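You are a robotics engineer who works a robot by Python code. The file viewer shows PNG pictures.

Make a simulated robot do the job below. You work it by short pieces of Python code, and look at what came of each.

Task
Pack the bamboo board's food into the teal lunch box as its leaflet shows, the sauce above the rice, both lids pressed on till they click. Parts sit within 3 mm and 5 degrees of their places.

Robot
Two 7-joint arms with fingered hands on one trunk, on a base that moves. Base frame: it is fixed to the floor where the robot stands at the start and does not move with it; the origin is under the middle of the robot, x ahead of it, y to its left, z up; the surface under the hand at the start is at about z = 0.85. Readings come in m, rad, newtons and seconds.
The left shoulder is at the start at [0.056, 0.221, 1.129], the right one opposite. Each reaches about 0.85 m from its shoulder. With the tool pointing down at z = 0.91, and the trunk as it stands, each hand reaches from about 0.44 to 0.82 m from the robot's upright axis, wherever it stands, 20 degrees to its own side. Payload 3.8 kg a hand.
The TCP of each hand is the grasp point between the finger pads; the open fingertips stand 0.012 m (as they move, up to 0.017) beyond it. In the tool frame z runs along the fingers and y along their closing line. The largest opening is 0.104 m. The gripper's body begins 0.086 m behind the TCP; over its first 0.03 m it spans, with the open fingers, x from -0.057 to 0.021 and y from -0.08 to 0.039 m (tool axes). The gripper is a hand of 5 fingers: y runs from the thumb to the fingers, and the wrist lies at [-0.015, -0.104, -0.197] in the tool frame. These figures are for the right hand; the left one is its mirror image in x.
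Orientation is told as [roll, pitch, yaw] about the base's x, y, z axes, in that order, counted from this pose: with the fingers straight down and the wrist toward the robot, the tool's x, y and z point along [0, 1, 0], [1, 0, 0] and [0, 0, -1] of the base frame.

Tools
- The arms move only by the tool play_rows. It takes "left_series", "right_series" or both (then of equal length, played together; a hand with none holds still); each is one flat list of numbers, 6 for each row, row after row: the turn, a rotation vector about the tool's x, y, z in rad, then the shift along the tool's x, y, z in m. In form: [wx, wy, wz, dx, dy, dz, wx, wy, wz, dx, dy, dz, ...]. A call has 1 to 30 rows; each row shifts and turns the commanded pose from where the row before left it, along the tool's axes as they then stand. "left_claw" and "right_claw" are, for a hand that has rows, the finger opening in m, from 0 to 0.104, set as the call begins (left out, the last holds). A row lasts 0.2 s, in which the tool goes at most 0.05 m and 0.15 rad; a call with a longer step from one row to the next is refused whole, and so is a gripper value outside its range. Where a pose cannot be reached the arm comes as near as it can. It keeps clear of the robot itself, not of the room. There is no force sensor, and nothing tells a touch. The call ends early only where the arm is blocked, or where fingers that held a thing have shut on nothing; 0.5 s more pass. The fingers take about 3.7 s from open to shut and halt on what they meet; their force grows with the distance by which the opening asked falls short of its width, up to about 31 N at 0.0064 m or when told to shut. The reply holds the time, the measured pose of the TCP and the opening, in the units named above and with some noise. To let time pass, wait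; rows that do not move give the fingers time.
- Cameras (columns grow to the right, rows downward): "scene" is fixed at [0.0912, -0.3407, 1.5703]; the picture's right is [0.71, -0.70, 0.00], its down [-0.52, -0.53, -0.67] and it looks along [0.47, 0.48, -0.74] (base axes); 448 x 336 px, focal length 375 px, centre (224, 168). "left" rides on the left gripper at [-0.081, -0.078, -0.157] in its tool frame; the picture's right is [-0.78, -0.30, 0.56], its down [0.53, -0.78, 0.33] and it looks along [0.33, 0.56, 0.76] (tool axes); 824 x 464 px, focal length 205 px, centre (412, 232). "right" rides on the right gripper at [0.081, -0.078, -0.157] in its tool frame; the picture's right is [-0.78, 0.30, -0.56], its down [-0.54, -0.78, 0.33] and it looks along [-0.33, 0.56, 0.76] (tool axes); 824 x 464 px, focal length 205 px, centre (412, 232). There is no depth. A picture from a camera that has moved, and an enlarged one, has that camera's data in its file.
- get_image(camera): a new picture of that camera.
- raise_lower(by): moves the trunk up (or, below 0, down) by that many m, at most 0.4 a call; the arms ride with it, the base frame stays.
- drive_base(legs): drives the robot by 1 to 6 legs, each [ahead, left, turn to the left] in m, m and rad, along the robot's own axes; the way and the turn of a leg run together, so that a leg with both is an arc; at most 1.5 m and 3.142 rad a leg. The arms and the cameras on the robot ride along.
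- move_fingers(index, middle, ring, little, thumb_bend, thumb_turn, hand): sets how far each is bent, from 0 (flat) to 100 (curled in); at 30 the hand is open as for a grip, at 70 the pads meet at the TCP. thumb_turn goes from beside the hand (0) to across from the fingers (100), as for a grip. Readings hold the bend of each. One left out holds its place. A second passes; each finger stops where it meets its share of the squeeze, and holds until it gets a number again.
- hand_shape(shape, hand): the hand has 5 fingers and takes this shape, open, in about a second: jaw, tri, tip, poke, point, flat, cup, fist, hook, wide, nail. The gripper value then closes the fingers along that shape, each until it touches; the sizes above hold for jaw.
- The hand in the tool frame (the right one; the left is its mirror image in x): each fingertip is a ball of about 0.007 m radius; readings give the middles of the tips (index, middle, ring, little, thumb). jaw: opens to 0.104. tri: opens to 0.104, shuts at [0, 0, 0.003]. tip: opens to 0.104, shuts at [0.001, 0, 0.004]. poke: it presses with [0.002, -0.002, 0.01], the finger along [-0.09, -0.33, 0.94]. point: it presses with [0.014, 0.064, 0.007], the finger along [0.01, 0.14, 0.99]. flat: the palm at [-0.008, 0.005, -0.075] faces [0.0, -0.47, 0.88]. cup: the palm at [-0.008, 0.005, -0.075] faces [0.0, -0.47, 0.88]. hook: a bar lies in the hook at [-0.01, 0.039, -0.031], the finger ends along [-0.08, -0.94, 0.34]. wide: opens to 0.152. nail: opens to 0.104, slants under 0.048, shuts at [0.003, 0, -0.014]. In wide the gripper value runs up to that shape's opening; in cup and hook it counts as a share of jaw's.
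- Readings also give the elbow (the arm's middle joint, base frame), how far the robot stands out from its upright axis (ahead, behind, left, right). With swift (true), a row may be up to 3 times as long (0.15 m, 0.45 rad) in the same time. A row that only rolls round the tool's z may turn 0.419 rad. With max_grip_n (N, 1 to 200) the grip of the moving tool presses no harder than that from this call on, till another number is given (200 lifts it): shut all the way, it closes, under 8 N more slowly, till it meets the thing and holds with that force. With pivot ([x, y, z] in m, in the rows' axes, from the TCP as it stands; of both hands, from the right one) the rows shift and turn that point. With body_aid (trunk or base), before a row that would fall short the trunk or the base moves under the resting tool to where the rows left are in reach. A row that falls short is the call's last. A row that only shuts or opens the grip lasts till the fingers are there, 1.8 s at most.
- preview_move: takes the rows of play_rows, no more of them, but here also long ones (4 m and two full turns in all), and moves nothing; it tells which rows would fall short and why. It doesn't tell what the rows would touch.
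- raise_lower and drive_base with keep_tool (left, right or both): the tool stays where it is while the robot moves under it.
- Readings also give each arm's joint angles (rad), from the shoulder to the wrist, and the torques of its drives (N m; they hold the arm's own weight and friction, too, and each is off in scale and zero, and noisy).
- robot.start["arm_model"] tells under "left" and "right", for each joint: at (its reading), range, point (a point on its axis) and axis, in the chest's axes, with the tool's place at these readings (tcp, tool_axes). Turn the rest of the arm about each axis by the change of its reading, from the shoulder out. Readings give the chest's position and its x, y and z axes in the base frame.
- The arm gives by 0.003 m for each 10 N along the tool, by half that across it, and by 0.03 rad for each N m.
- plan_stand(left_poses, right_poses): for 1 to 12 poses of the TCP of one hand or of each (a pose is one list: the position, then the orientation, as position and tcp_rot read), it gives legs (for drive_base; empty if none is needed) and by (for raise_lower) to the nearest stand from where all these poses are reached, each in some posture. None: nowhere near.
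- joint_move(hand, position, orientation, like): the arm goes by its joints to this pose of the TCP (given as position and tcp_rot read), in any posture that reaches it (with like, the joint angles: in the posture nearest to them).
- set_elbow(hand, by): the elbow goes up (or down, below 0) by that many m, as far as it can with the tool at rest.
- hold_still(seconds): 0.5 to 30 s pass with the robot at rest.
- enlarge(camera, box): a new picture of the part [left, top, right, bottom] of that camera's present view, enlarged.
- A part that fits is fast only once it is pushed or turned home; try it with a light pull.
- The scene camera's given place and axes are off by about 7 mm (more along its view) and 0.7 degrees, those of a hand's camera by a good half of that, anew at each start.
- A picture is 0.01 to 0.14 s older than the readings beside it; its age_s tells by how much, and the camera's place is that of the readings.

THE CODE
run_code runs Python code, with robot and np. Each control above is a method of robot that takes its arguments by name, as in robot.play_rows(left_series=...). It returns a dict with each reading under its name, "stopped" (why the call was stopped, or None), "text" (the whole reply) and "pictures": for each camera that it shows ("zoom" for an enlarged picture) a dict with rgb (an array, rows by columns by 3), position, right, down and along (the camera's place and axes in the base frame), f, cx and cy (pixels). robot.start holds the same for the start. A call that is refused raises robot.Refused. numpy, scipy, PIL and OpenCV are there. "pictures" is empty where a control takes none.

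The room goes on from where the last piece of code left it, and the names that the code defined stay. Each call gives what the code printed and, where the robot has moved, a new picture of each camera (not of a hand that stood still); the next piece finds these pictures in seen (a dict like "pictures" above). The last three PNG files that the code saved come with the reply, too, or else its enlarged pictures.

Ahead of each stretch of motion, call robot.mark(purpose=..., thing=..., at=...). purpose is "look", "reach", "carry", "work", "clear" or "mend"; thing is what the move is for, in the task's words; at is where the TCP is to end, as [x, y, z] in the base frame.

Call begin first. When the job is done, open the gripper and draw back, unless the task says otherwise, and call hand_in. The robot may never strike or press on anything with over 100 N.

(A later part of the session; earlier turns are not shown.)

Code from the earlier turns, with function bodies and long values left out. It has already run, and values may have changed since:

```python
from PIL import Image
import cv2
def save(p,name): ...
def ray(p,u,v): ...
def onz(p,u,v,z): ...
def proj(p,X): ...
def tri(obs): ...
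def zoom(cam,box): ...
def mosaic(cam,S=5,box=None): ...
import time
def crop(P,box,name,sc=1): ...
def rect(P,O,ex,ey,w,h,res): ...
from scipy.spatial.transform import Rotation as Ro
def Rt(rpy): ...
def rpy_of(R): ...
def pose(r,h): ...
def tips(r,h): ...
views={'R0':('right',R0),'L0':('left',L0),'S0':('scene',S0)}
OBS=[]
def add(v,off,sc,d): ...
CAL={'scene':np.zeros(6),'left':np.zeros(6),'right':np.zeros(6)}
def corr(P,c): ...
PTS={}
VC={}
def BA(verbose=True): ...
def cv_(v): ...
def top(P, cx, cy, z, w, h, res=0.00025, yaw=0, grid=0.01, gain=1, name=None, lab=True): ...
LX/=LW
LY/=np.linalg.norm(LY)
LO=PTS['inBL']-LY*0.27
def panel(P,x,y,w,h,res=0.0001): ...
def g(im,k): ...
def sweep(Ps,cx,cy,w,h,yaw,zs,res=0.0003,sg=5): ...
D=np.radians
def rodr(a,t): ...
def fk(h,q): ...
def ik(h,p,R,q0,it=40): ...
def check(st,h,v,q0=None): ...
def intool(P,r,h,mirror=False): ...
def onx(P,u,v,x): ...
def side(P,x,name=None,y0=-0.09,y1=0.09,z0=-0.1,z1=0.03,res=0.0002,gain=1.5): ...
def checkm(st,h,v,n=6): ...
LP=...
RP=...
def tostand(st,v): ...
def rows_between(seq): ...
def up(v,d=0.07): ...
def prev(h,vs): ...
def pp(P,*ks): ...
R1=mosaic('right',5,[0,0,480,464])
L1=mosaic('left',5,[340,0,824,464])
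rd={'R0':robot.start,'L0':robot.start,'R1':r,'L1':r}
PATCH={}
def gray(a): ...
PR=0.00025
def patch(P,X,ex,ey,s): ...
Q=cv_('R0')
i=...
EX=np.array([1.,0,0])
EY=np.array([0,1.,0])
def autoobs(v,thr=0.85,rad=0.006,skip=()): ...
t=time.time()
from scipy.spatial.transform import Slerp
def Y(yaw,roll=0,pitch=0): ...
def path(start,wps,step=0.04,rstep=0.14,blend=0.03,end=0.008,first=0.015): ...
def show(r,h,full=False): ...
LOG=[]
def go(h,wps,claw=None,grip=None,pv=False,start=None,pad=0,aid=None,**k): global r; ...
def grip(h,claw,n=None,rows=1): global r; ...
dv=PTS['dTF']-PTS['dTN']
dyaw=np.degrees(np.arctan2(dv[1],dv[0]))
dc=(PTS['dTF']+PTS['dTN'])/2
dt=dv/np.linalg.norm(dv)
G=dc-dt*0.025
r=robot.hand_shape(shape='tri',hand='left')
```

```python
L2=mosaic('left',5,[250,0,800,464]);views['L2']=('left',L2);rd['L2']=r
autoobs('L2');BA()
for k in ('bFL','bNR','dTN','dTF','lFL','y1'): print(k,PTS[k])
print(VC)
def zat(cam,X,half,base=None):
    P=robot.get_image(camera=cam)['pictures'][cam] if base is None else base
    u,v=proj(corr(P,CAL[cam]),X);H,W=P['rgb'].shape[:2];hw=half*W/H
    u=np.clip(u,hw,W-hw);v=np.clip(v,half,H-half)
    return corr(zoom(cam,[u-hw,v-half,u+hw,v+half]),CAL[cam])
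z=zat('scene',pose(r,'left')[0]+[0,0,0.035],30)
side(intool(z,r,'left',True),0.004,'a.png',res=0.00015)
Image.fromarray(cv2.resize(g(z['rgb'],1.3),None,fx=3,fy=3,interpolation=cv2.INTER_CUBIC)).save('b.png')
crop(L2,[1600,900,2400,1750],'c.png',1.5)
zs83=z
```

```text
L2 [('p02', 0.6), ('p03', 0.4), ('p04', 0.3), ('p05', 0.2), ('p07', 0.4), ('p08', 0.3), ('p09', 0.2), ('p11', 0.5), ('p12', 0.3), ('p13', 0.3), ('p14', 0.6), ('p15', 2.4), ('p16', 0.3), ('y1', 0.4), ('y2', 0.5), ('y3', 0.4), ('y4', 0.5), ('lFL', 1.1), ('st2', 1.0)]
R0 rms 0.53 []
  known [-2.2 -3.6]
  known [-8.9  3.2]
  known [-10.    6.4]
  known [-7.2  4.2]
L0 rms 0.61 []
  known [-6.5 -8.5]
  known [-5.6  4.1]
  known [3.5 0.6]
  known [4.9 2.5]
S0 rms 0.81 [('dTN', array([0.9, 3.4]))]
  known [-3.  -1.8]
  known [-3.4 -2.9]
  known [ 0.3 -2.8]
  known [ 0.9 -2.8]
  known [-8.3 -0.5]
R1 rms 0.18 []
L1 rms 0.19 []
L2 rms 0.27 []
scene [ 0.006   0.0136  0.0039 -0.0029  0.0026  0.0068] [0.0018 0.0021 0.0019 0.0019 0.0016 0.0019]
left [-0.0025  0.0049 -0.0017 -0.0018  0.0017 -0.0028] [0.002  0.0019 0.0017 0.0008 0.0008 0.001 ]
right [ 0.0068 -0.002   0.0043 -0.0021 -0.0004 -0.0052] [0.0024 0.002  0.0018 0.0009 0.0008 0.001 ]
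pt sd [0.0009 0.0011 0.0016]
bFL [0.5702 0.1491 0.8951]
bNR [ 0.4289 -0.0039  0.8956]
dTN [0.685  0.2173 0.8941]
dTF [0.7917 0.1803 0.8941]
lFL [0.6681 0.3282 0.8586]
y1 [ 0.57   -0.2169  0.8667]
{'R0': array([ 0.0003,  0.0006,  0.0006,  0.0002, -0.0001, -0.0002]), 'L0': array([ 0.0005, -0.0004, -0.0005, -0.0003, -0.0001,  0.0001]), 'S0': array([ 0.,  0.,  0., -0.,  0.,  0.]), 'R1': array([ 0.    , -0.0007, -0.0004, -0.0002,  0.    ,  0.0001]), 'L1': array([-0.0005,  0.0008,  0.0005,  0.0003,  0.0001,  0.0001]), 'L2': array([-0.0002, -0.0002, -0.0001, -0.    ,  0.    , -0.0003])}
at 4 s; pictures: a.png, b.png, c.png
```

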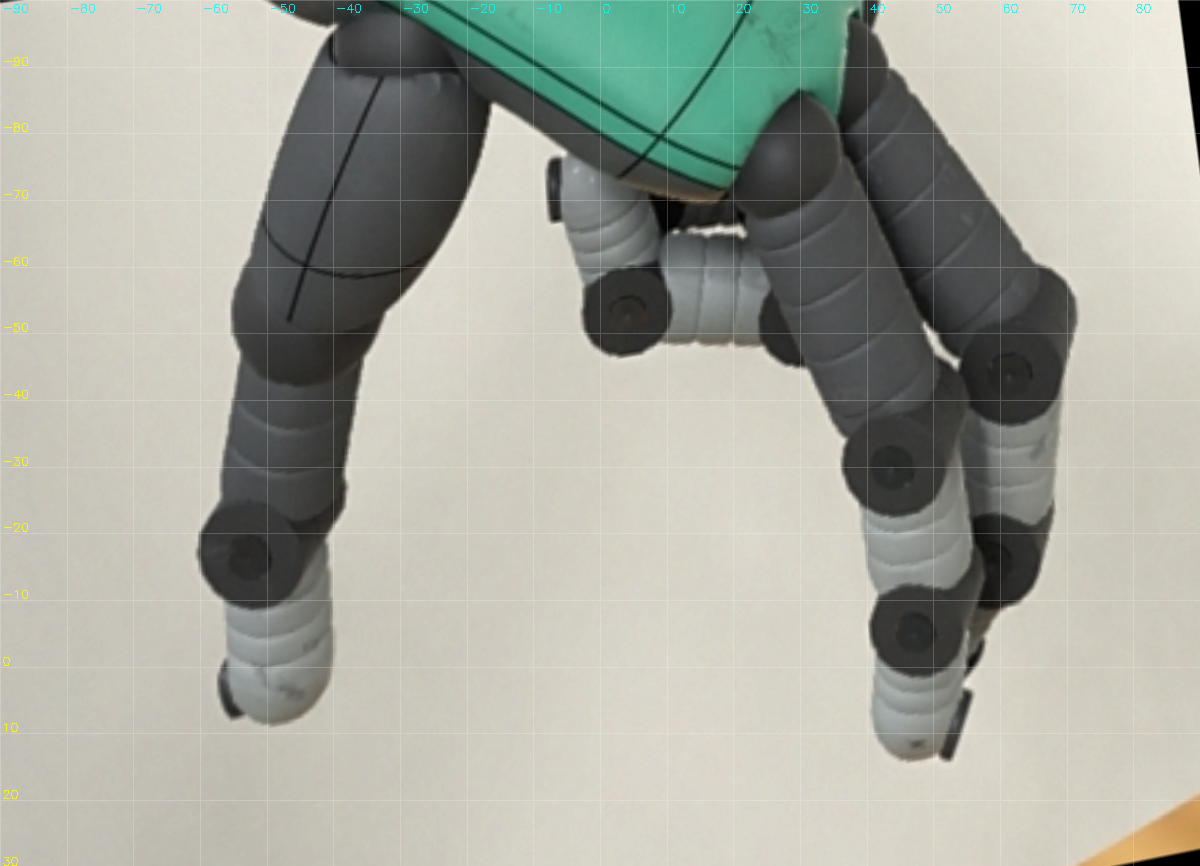

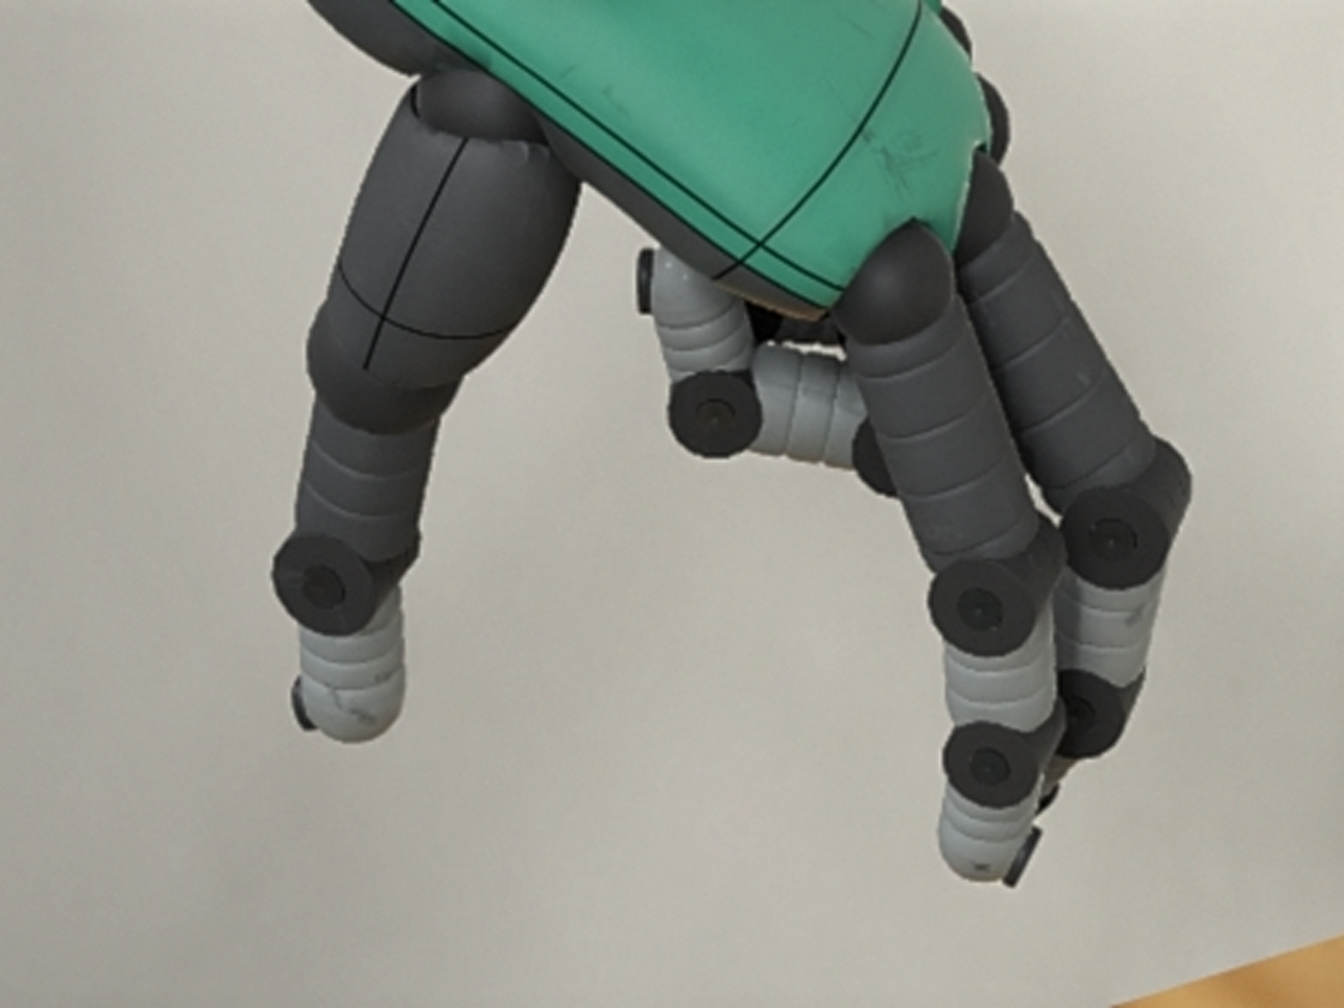

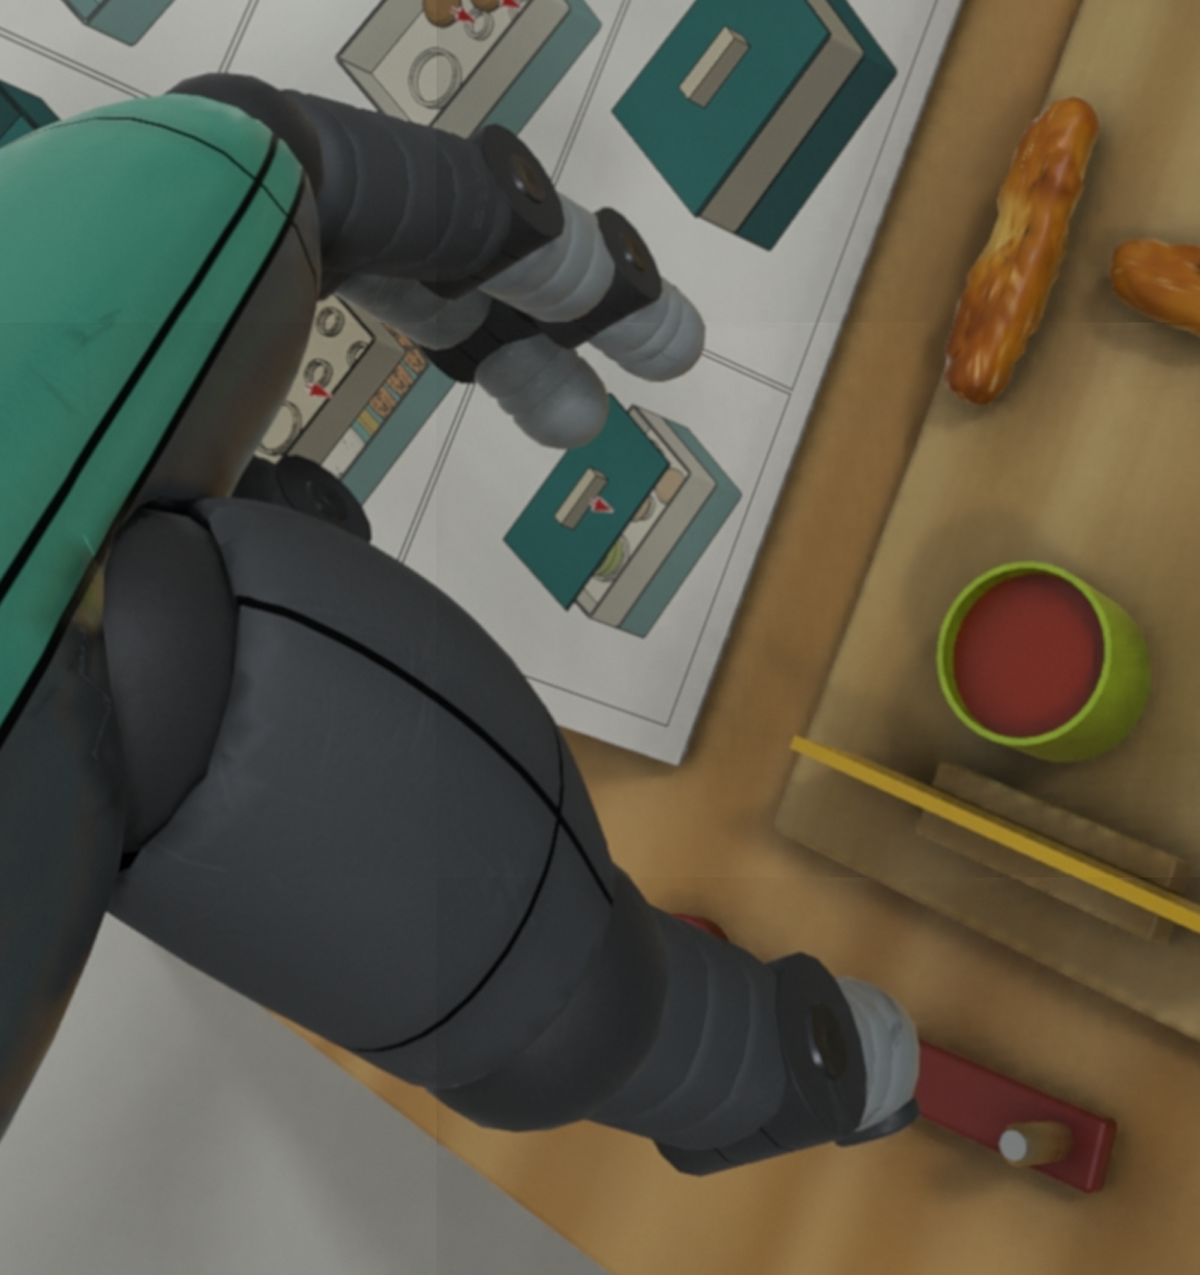

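```python
dv=PTS['dTF']-PTS['dTN'];dyaw=np.degrees(np.arctan2(dv[1],dv[0]));dc=(PTS['dTF']+PTS['dTN'])/2;dt=dv/np.linalg.norm(dv)
G=dc-dt*0.029;G[2]=0.8885
UP=np.array([0,0,1.])
go('left',[(G+UP*0.06,Y(dyaw-90)),(G+UP*0.028,Y(dyaw-90))],claw=0.02,step=0.03,rstep=0.12)
```

```text
t 6.8 stop None left [0.7119 0.207  0.9155] [  -0.34   -0.17 -109.21] w 0.0188 bend [63.0, 63.0, 95.0, 96.0, 63.0, 100.0]
  q [1.072, 0.75, -0.482, 1.272, 1.557, -1.752, -1.199] tq [14.58, 4.14, 7.58, 5.35, 0.64, 0.12, 0.05] chest [0.109, 0.1464, 1.1366]
  tips [[-0.0075, 0.016, 0.0039], [0.0098, 0.0172, 0.0033], [0.0248, -0.0068, -0.0543], [0.0368, -0.0075, -0.0609], [0.0005, -0.0174, 0.0031]]
  rows 10 err mm [ 1.  -1.3 -1. ] [-0.05  0.38 -0.08]
at 7 s; pictures: scene, left
```

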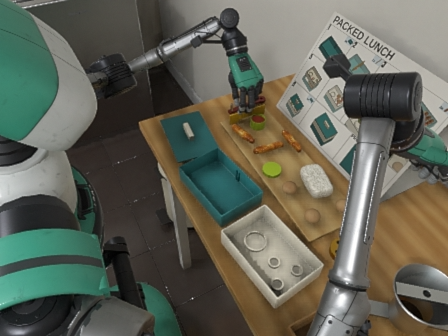

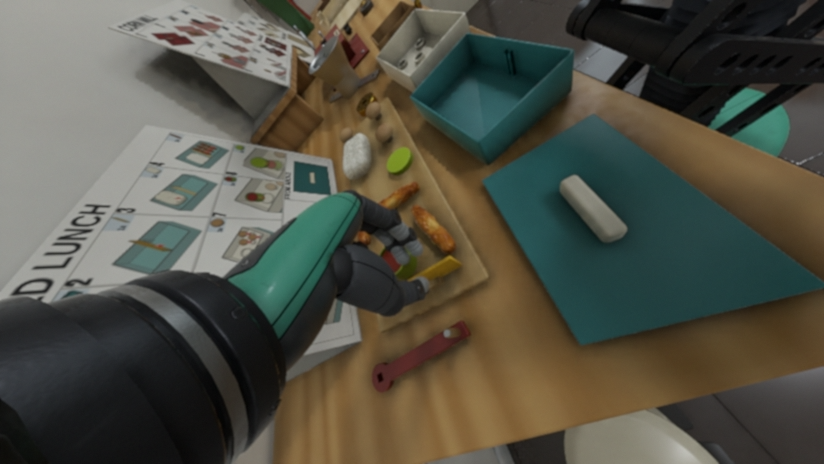

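```python
L3=mosaic('left',4,[60,0,824,420]);views['L3']=('left',L3);rd['L3']=r
OBS[:]=[o for o in OBS if not(o[0]=='L2' and o[1]=='p15')]
autoobs('L3');BA()
for k in ('bFL','bNR','dTN','dTF','lFL','y1'): print(k,PTS[k])
print(VC['L3'])
def draw(P,pts=(),lines=(),balls=(),sc=2,gain=1.3,name=None,col=(255,0,255)):
    im=cv2.resize(g(P['rgb'],gain),None,fx=sc,fy=sc,interpolation=cv2.INTER_CUBIC)
    f=lambda X:tuple(int(round(a*16)) for a in np.clip(proj(P,X)*sc-0.5,-2e4,2e4))
    for X in pts: cv2.circle(im,f(X),32,col,-1,cv2.LINE_AA,4)
    for L_ in lines:
        for a,b in zip(L_[:-1],L_[1:]): cv2.line(im,f(a),f(b),col,1,cv2.LINE_AA,4)
    for X,rad in balls:
        d=X-P['position'];d/=np.linalg.norm(d);a=np.cross(d,[0.1,0.2,1]);a/=np.linalg.norm(a);b=np.cross(d,a)
        for t in np.linspace(0,2*np.pi,24): cv2.circle(im,f(X+rad*(a*np.cos(t)+b*np.sin(t))),14,(255,0,0),-1,cv2.LINE_AA,4)
    if name: Image.fromarray(im).save(name)
    return im
def tb(h): return [(x,rr) for x,rr in zip(tips(r,h),(.0068,.007,.0068,.0063,.0078))]
z=zat('scene',pose(r,'left')[0]-UP*0.01,28)
draw(z,pts=[PTS['dTN'],PTS['dTF']],balls=tb('left'),sc=3,name='a.png')
z=zat('left',pose(r,'left')[0]-UP*0.01,45)
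draw(z,pts=[PTS['dTN'],PTS['dTF']],balls=tb('left'),sc=2,name='b.png')
crop(L3,[1300,0,2400,1100],'c.png',1.4)
```

```text
L3 [('p04', 2.7), ('p05', 2.9), ('p07', 2.3), ('p08', 2.8), ('p09', 3.3), ('p11', 2.1), ('p12', 2.6), ('p13', 3.4), ('p14', 2.4), ('p15', 3.4), ('p16', 3.1), ('crank', 1.2)]
R0 rms 0.54 []
  known [-1.6 -3.2]
  known [-8.4  4.5]
  known [-9.7  7.6]
  known [-7.   5.4]
L0 rms 0.6 []
  known [-6.5 -6.5]
  known [-6.4  4.7]
  known [2.5 1.2]
  known [3.7 3.1]
S0 rms 0.81 [('dTN', array([0.9, 3.4]))]
  known [-3.6 -1.7]
  known [-3.6 -3.1]
  known [ 0.1 -3.1]
  known [ 0.6 -3.2]
  known [-7.3  1.7]
R1 rms 0.16 []
L1 rms 0.16 []
L2 rms 0.34 []
L3 rms 0.16 []
scene [ 0.0051  0.0137  0.0038 -0.0029  0.0014  0.0077] [0.0017 0.0019 0.0018 0.0018 0.0015 0.0017]
left [-0.0028  0.0071 -0.0019 -0.0021  0.0015 -0.0025] [0.0018 0.0015 0.0016 0.0007 0.0008 0.0008]
right [ 0.0059 -0.0018  0.0035 -0.0022 -0.0008 -0.0055] [0.0022 0.0019 0.0017 0.0008 0.0008 0.0009]
pt sd [0.0009 0.001  0.0013]
bFL [0.5698 0.1487 0.8959]
bNR [ 0.4288 -0.004   0.8965]
dTN [0.6844 0.2167 0.8947]
dTF [0.7909 0.1798 0.8947]
lFL [0.6675 0.3273 0.8593]
y1 [ 0.5696 -0.2166  0.8679]
[-0.0005  0.0012  0.0003  0.0001  0.0001  0.0002]
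at 7 s; pictures: a.png, b.png, c.png
```

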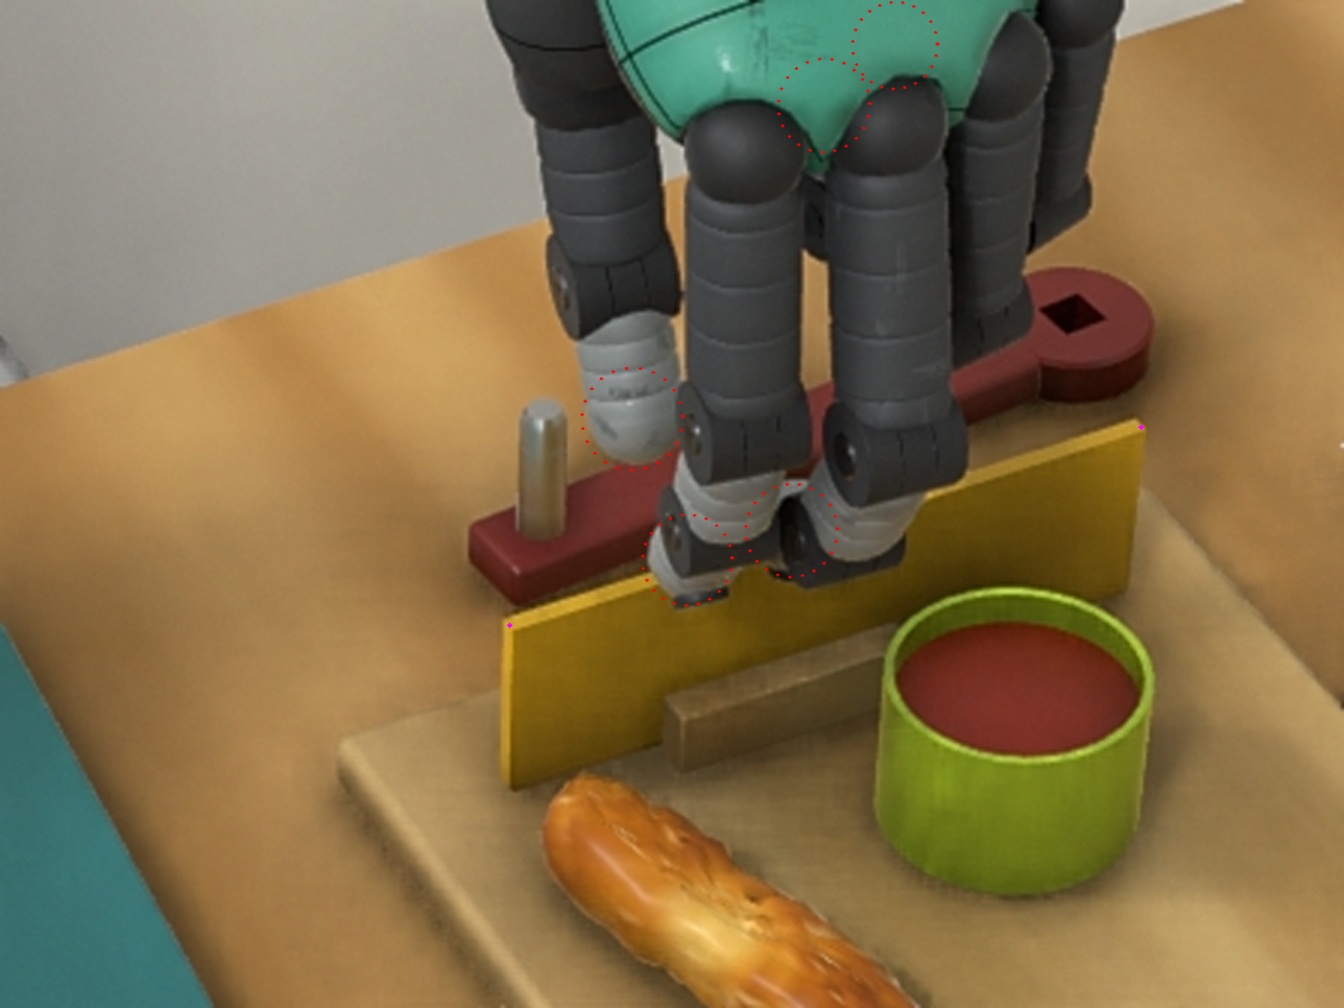

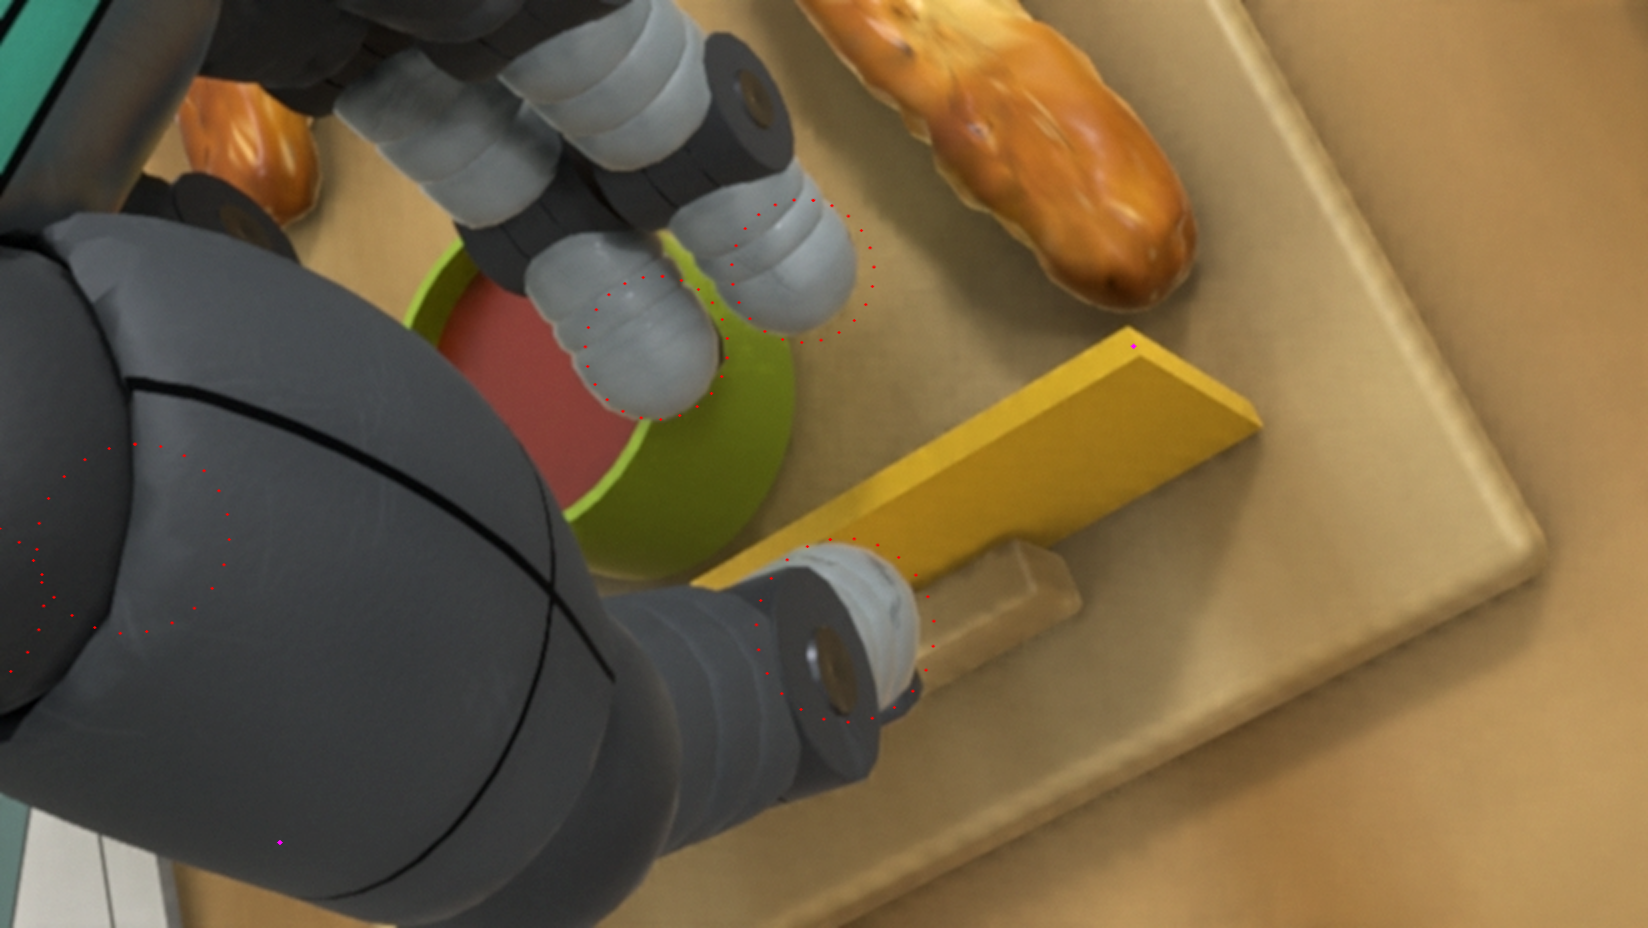

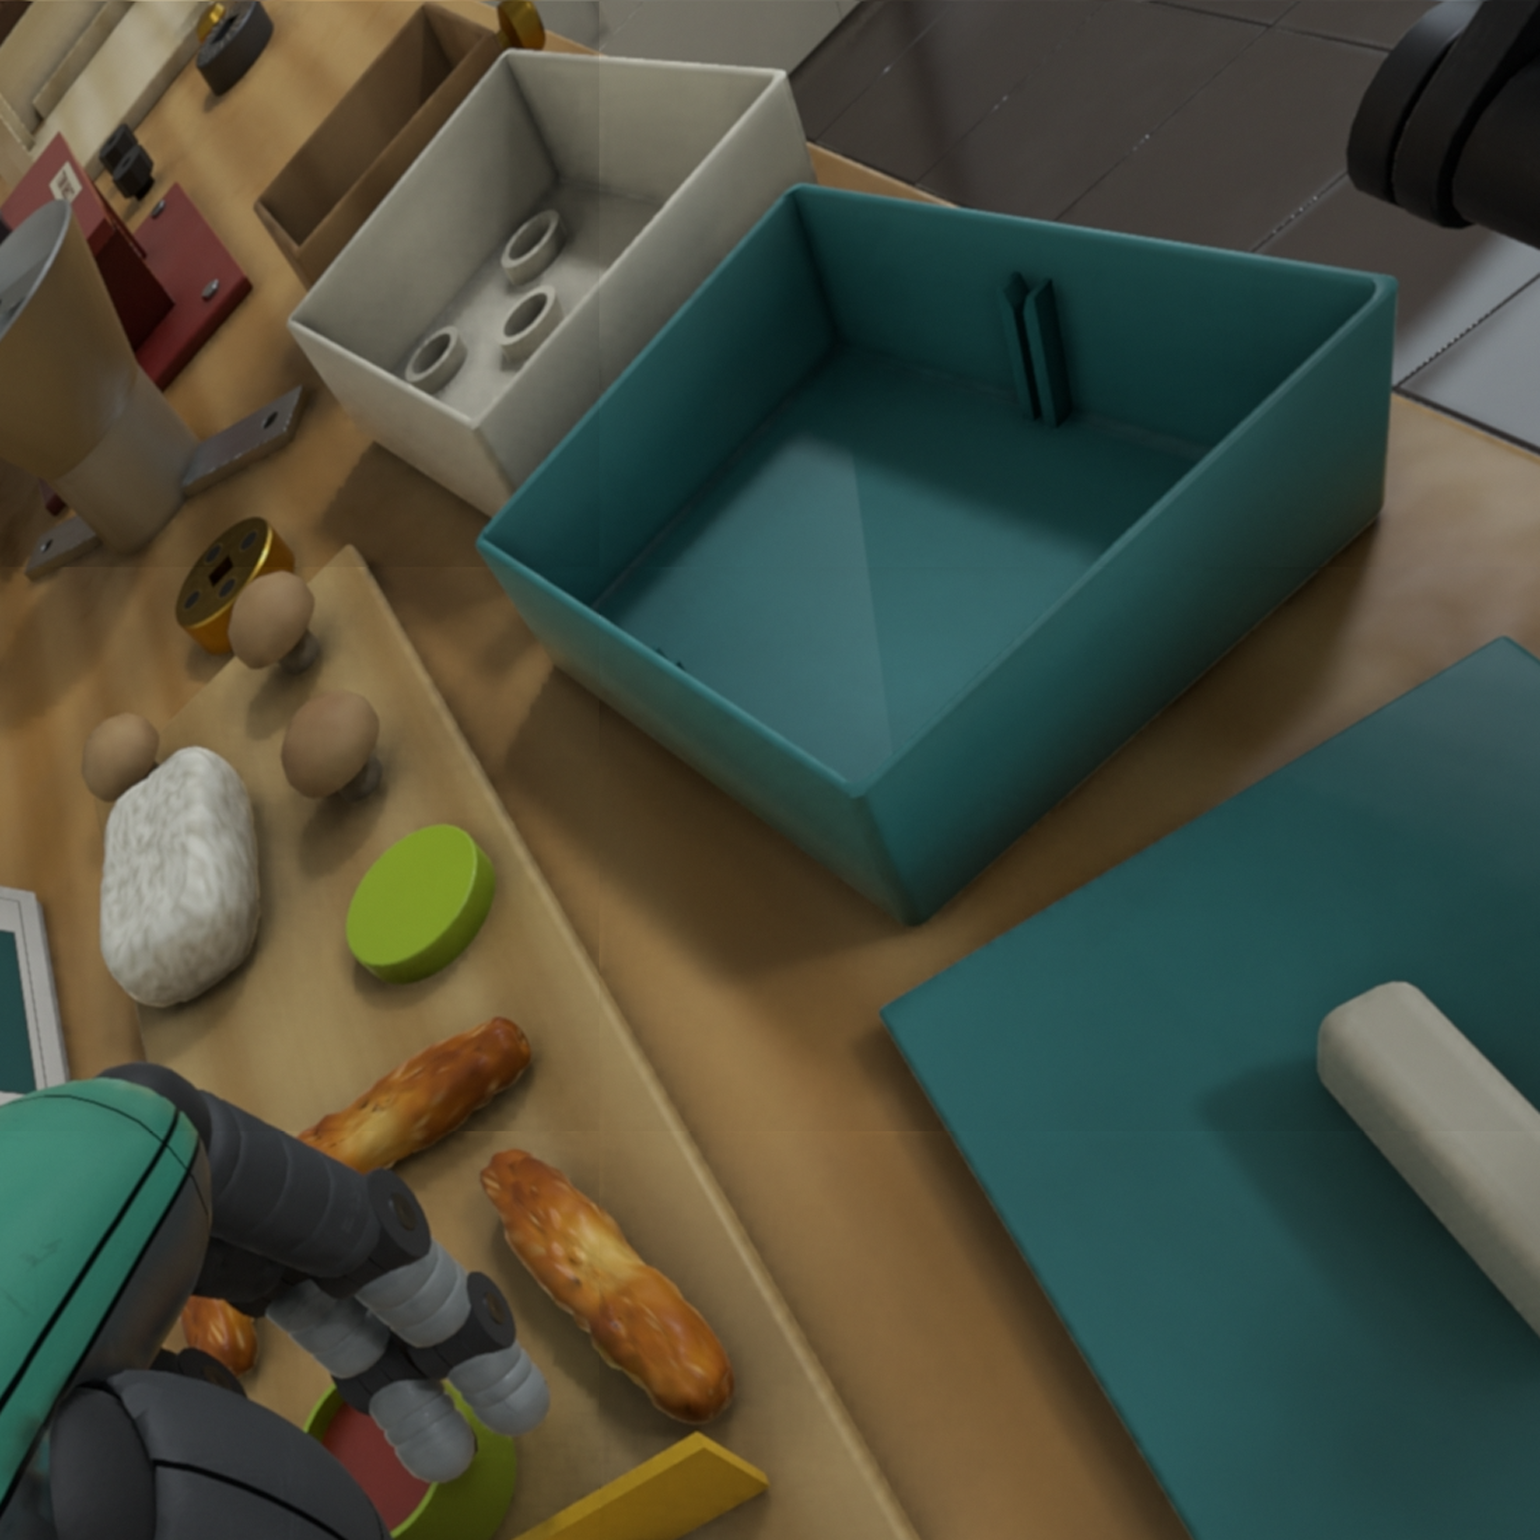

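```python
add('L3',(1300,0),1.4,dict(dTN=(699,1439),bFL=(854,784),bFR=(487,545),bNR=(795,190),bNL=(1381,283),lFR=(881,1012),lNR=(1505,635),tFR=(297,322),tNR=(508,54),tNL=(777,73),tFL=(474,421)))
BA(False)
dv=PTS['dTF']-PTS['dTN'];dyaw=np.degrees(np.arctan2(dv[1],dv[0]));dc=(PTS['dTF']+PTS['dTN'])/2;dt=dv/np.linalg.norm(dv)
G=dc-dt*0.030;G[2]=0.8885;print(G,dyaw,np.linalg.norm(dv))
go('left',[(G,Y(dyaw-90))],claw=0.014,step=0.012,end=0.005)
grip('left',0.0,12)
z=zat('left',pose(r,'left')[0]-UP*0.01,45);draw(z,pts=[PTS['dTN'],PTS['dTF']],balls=tb('left'),sc=1.5,name='b.png')
z=zat('scene',pose(r,'left')[0]-UP*0.0,28);draw(z,pts=[PTS['dTN'],PTS['dTF']],sc=2,name='a.png')
```

```text
scene [ 0.005   0.0133  0.0047 -0.0028  0.0009  0.0084] [0.0016 0.0018 0.0018 0.0018 0.0015 0.0016]
left [-0.0027  0.0064 -0.0013 -0.0018  0.0018 -0.002 ] [0.0016 0.0013 0.0016 0.0006 0.0007 0.0008]
right [ 0.0051 -0.0026  0.0036 -0.0026 -0.0013 -0.0053] [0.0022 0.0017 0.0017 0.0008 0.0008 0.0009]
pt sd [0.0009 0.0009 0.0012]
[0.7091 0.2082 0.8885] -19.158497705422572 0.11255244607566868
t 8.1 stop None left [0.7099 0.2093 0.8877] [   0.17   -0.06 -109.21] w 0.0142 bend [65.0, 65.0, 95.0, 96.0, 65.0, 100.0]
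  q [1.005, 0.763, -0.476, 1.293, 1.545, -1.702, -1.236] tq [14.42, 4.7, 7.66, 5.79, 0.74, 0.05, 0.06] chest [0.109, 0.1463, 1.1366]
  tips [[-0.009, 0.0137, 0.0043], [0.0085, 0.0142, 0.0038], [0.0248, -0.0068, -0.0543], [0.037, -0.008, -0.0619], [0.0001, -0.0158, 0.0034]]
  rows 4 err mm [ 0.8  1.1 -0.8] [-0.11 -0.14 -0.05]
t 9.7 stop None left [0.7098 0.209  0.8878] [   0.17   -0.06 -109.21] w 0.0002 bend [70.0, 70.0, 98.0, 100.0, 70.0, 100.0]
  q [1.005, 0.763, -0.476, 1.293, 1.546, -1.702, -1.236] tq [14.51, 4.86, 7.78, 4.98, 0.61, 0.03, 0.01] chest [0.109, 0.1463, 1.1366]
  tips [[-0.0083, 0.0073, 0.0044], [0.0092, 0.0078, 0.0047], [0.0243, -0.007, -0.0594], [0.0357, -0.0078, -0.0661], [0.0, -0.006, 0.0026]]
at 10 s; pictures: scene, left, b.png, a.png
```

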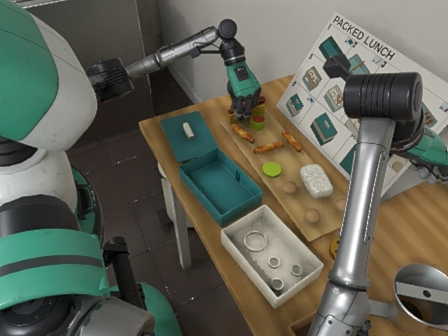

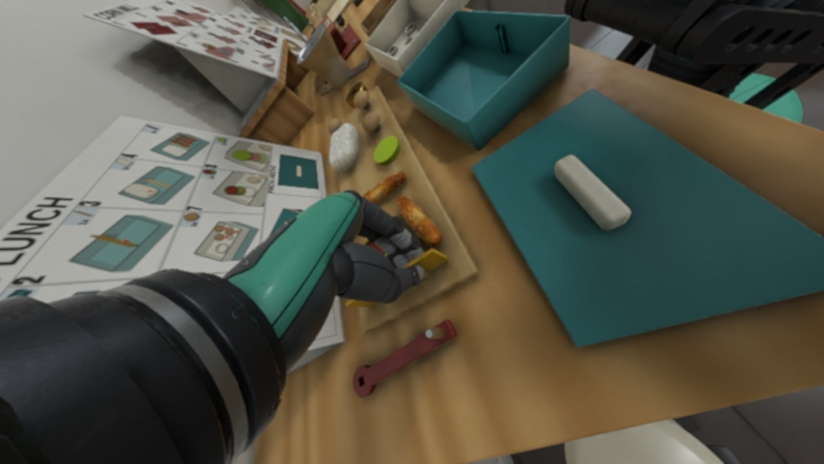

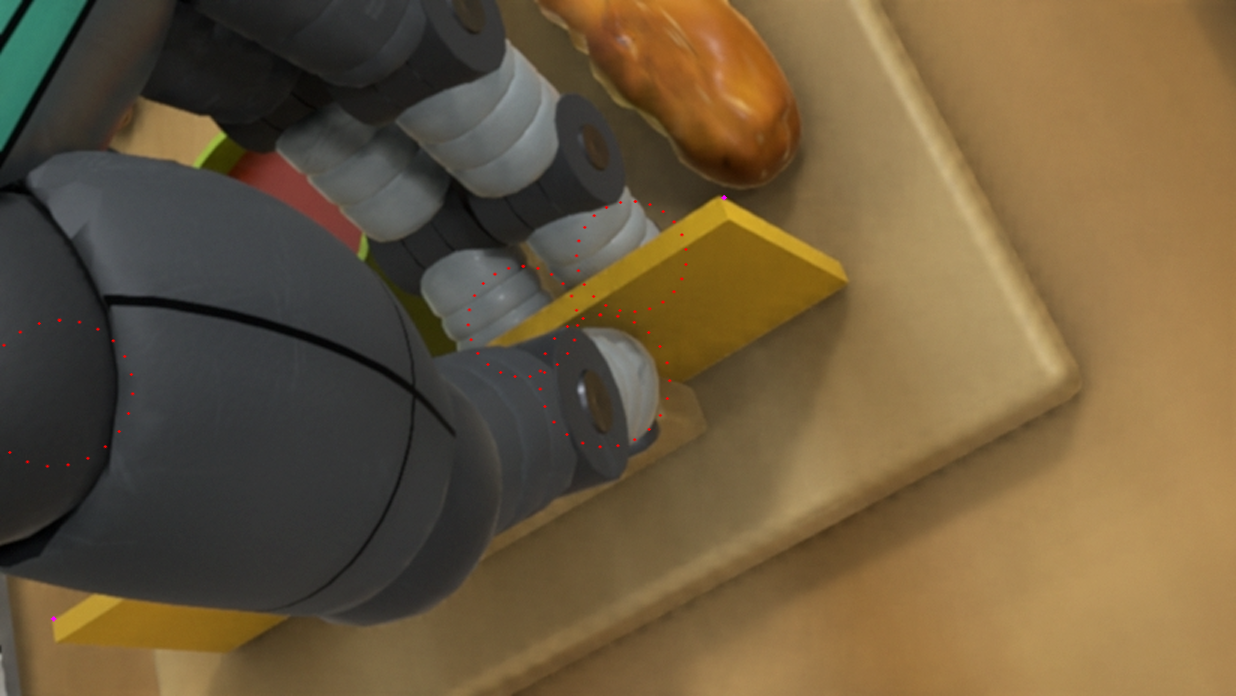

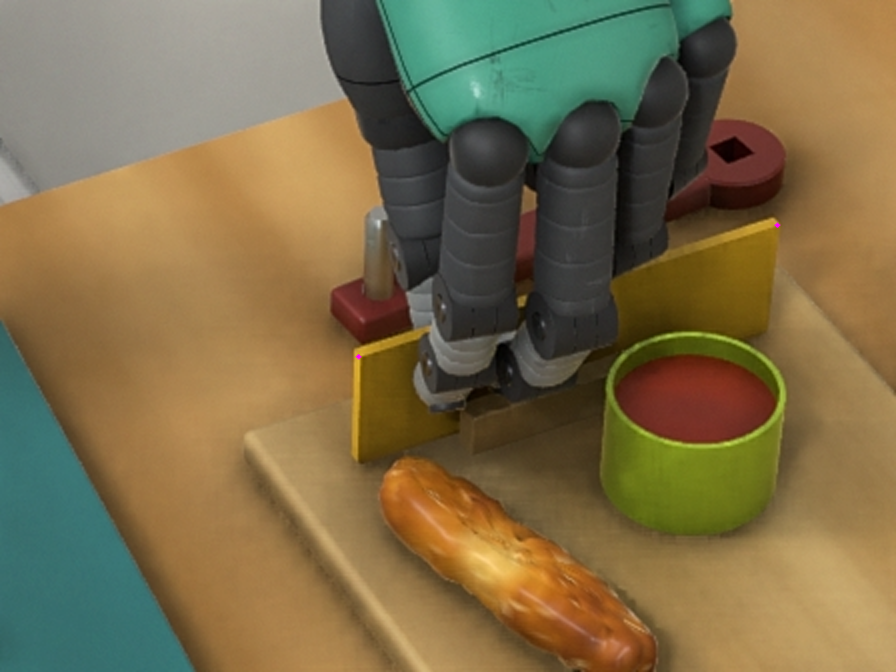

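```python
def frame4(FL,FR,NR,NL):
    c=(FL+FR+NR+NL)/4;u=(FR+NR-FL-NL);v=(FL+FR-NL-NR)
    d=np.array([-u[1],u[0]])+v[:2]*0.65
    return c,np.degrees(np.arctan2(d[1],d[0]))
BC,BY=frame4(*[PTS['b'+k] for k in ('FL','FR','NR','NL')]);print(BC,BY)
def bx(u,v,z,c=None,yaw=None):
    c=BC if c is None else c;a=D(BY if yaw is None else yaw)
    return np.array([c[0]+v*np.cos(a)+u*np.sin(a),c[1]+v*np.sin(a)-u*np.cos(a),z])
p,R=pose(r,'left')
robot.mark(purpose='carry',thing='divider',at=list(bx(0,-0.03,0.879)))
go('left',[(p+UP*0.065,R),(bx(0,-0.03,0.955),Y(BY-90)),(bx(0,-0.03,0.929),Y(BY-90))],step=0.035,first=0.008,blend=0.025)
```

```text
[0.4994 0.0727 0.8964] -9.473116533504076
t 13.2 stop None left [0.4669 0.0792 0.9287] [  0.17   0.   -99.29] w 0.0002 bend [70.0, 71.0, 99.0, 100.0, 70.0, 100.0]
  q [0.784, 0.796, -0.565, 2.292, 1.367, -1.482, -0.237] tq [9.51, 3.43, 6.91, 4.07, 0.14, 0.66, 0.08] chest [0.1091, 0.1462, 1.1361]
  tips [[-0.0095, 0.0069, 0.0038], [0.0093, 0.0051, 0.0031], [0.0249, -0.0062, -0.0608], [0.0371, -0.0069, -0.0664], [-0.0001, -0.0032, 0.0015]]
  rows 15 err mm [-3.   1.5 -0.3] [-0.03 -0.17  0.18]
at 13 s; pictures: scene, left
```

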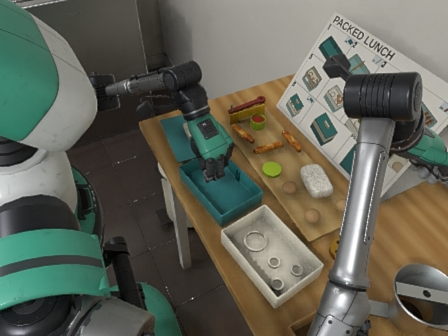

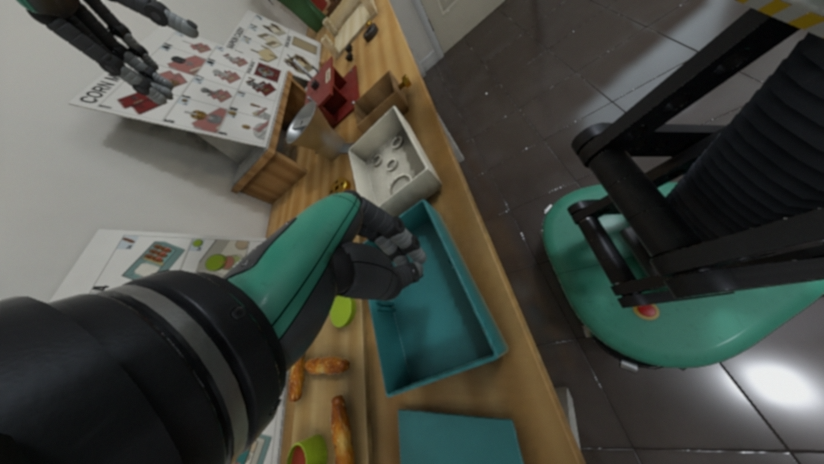

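```python
z=zat('scene',dc-UP*0.01,28);draw(z,pts=[PTS['dTN'],PTS['dTF'],PTS['dBN']],sc=3,name='a.png')
z=zat('left',pose(r,'left')[0],40);draw(z,balls=tb('left'),sc=1.5,name='b.png')
crop(L2,[2050,1200,2550,1650],'c.png',3)
print(r['text'])
```

```text
clock: 13.2
left_position: [0.4669, 0.0792, 0.9287]
left_tcp_rot: [0.003, 0.0, -1.733]
left_gripper_width: 0.0002
left_shape: tri
left_bend: [70.0, 71.0, 99.0, 100.0, 70.0, 100.0]
left_fingertips: [[-0.0095, 0.0069, 0.0038], [0.0093, 0.0051, 0.0031], [0.0249, -0.0062, -0.0608], [0.0371, -0.0069, -0.0664], [-0.0001, -0.0032, 0.0015]]
left_joint angles: [0.784, 0.796, -0.565, 2.292, 1.367, -1.482, -0.237]
left_joint torques: [9.51, 3.43, 6.91, 4.07, 0.14, 0.66, 0.08]
left_elbow: [0.4411, 0.4627, 0.9679]
right_position: [0.5438, -0.2539, 1.1256]
right_tcp_rot: [-0.001, 0.003, -0.389]
right_gripper_width: 0.1035
right_shape: jaw
right_bend: [30.0, 30.0, 30.0, 30.0, 30.0, 97.0]
right_fingertips: [[0.0063, 0.0578, 0.0027], [-0.0112, 0.0583, 0.004], [-0.0277, 0.0589, -0.0009], [-0.0431, 0.0569, -0.019], [0.0, -0.0592, 0.0023]]
right_joint angles: [1.618, 0.761, -0.836, 1.703, -2.079, 1.772, -2.45]
right_joint torques: [13.85, -0.15, 6.99, 0.39, -0.47, -0.67, 0.03]
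right_elbow: [0.203, -0.3347, 1.1205]
left joints allow a turn about the tool's z of: [3.142, -0.698]
trunk travel left (down, up): [-0.209, 0.248]
robot x, y, heading: [0.0938, 0.1514, -0.386]
stands out: [0.646, 0.364, 0.494, 0.487]
chest position: [0.1091, 0.1462, 1.1361]
chest axes: [[0.913, -0.3749, -0.161], [0.3799, 0.925, 0.0], [0.1489, -0.0612, 0.987]]
at 13 s; pictures: a.png, b.png, c.png
```

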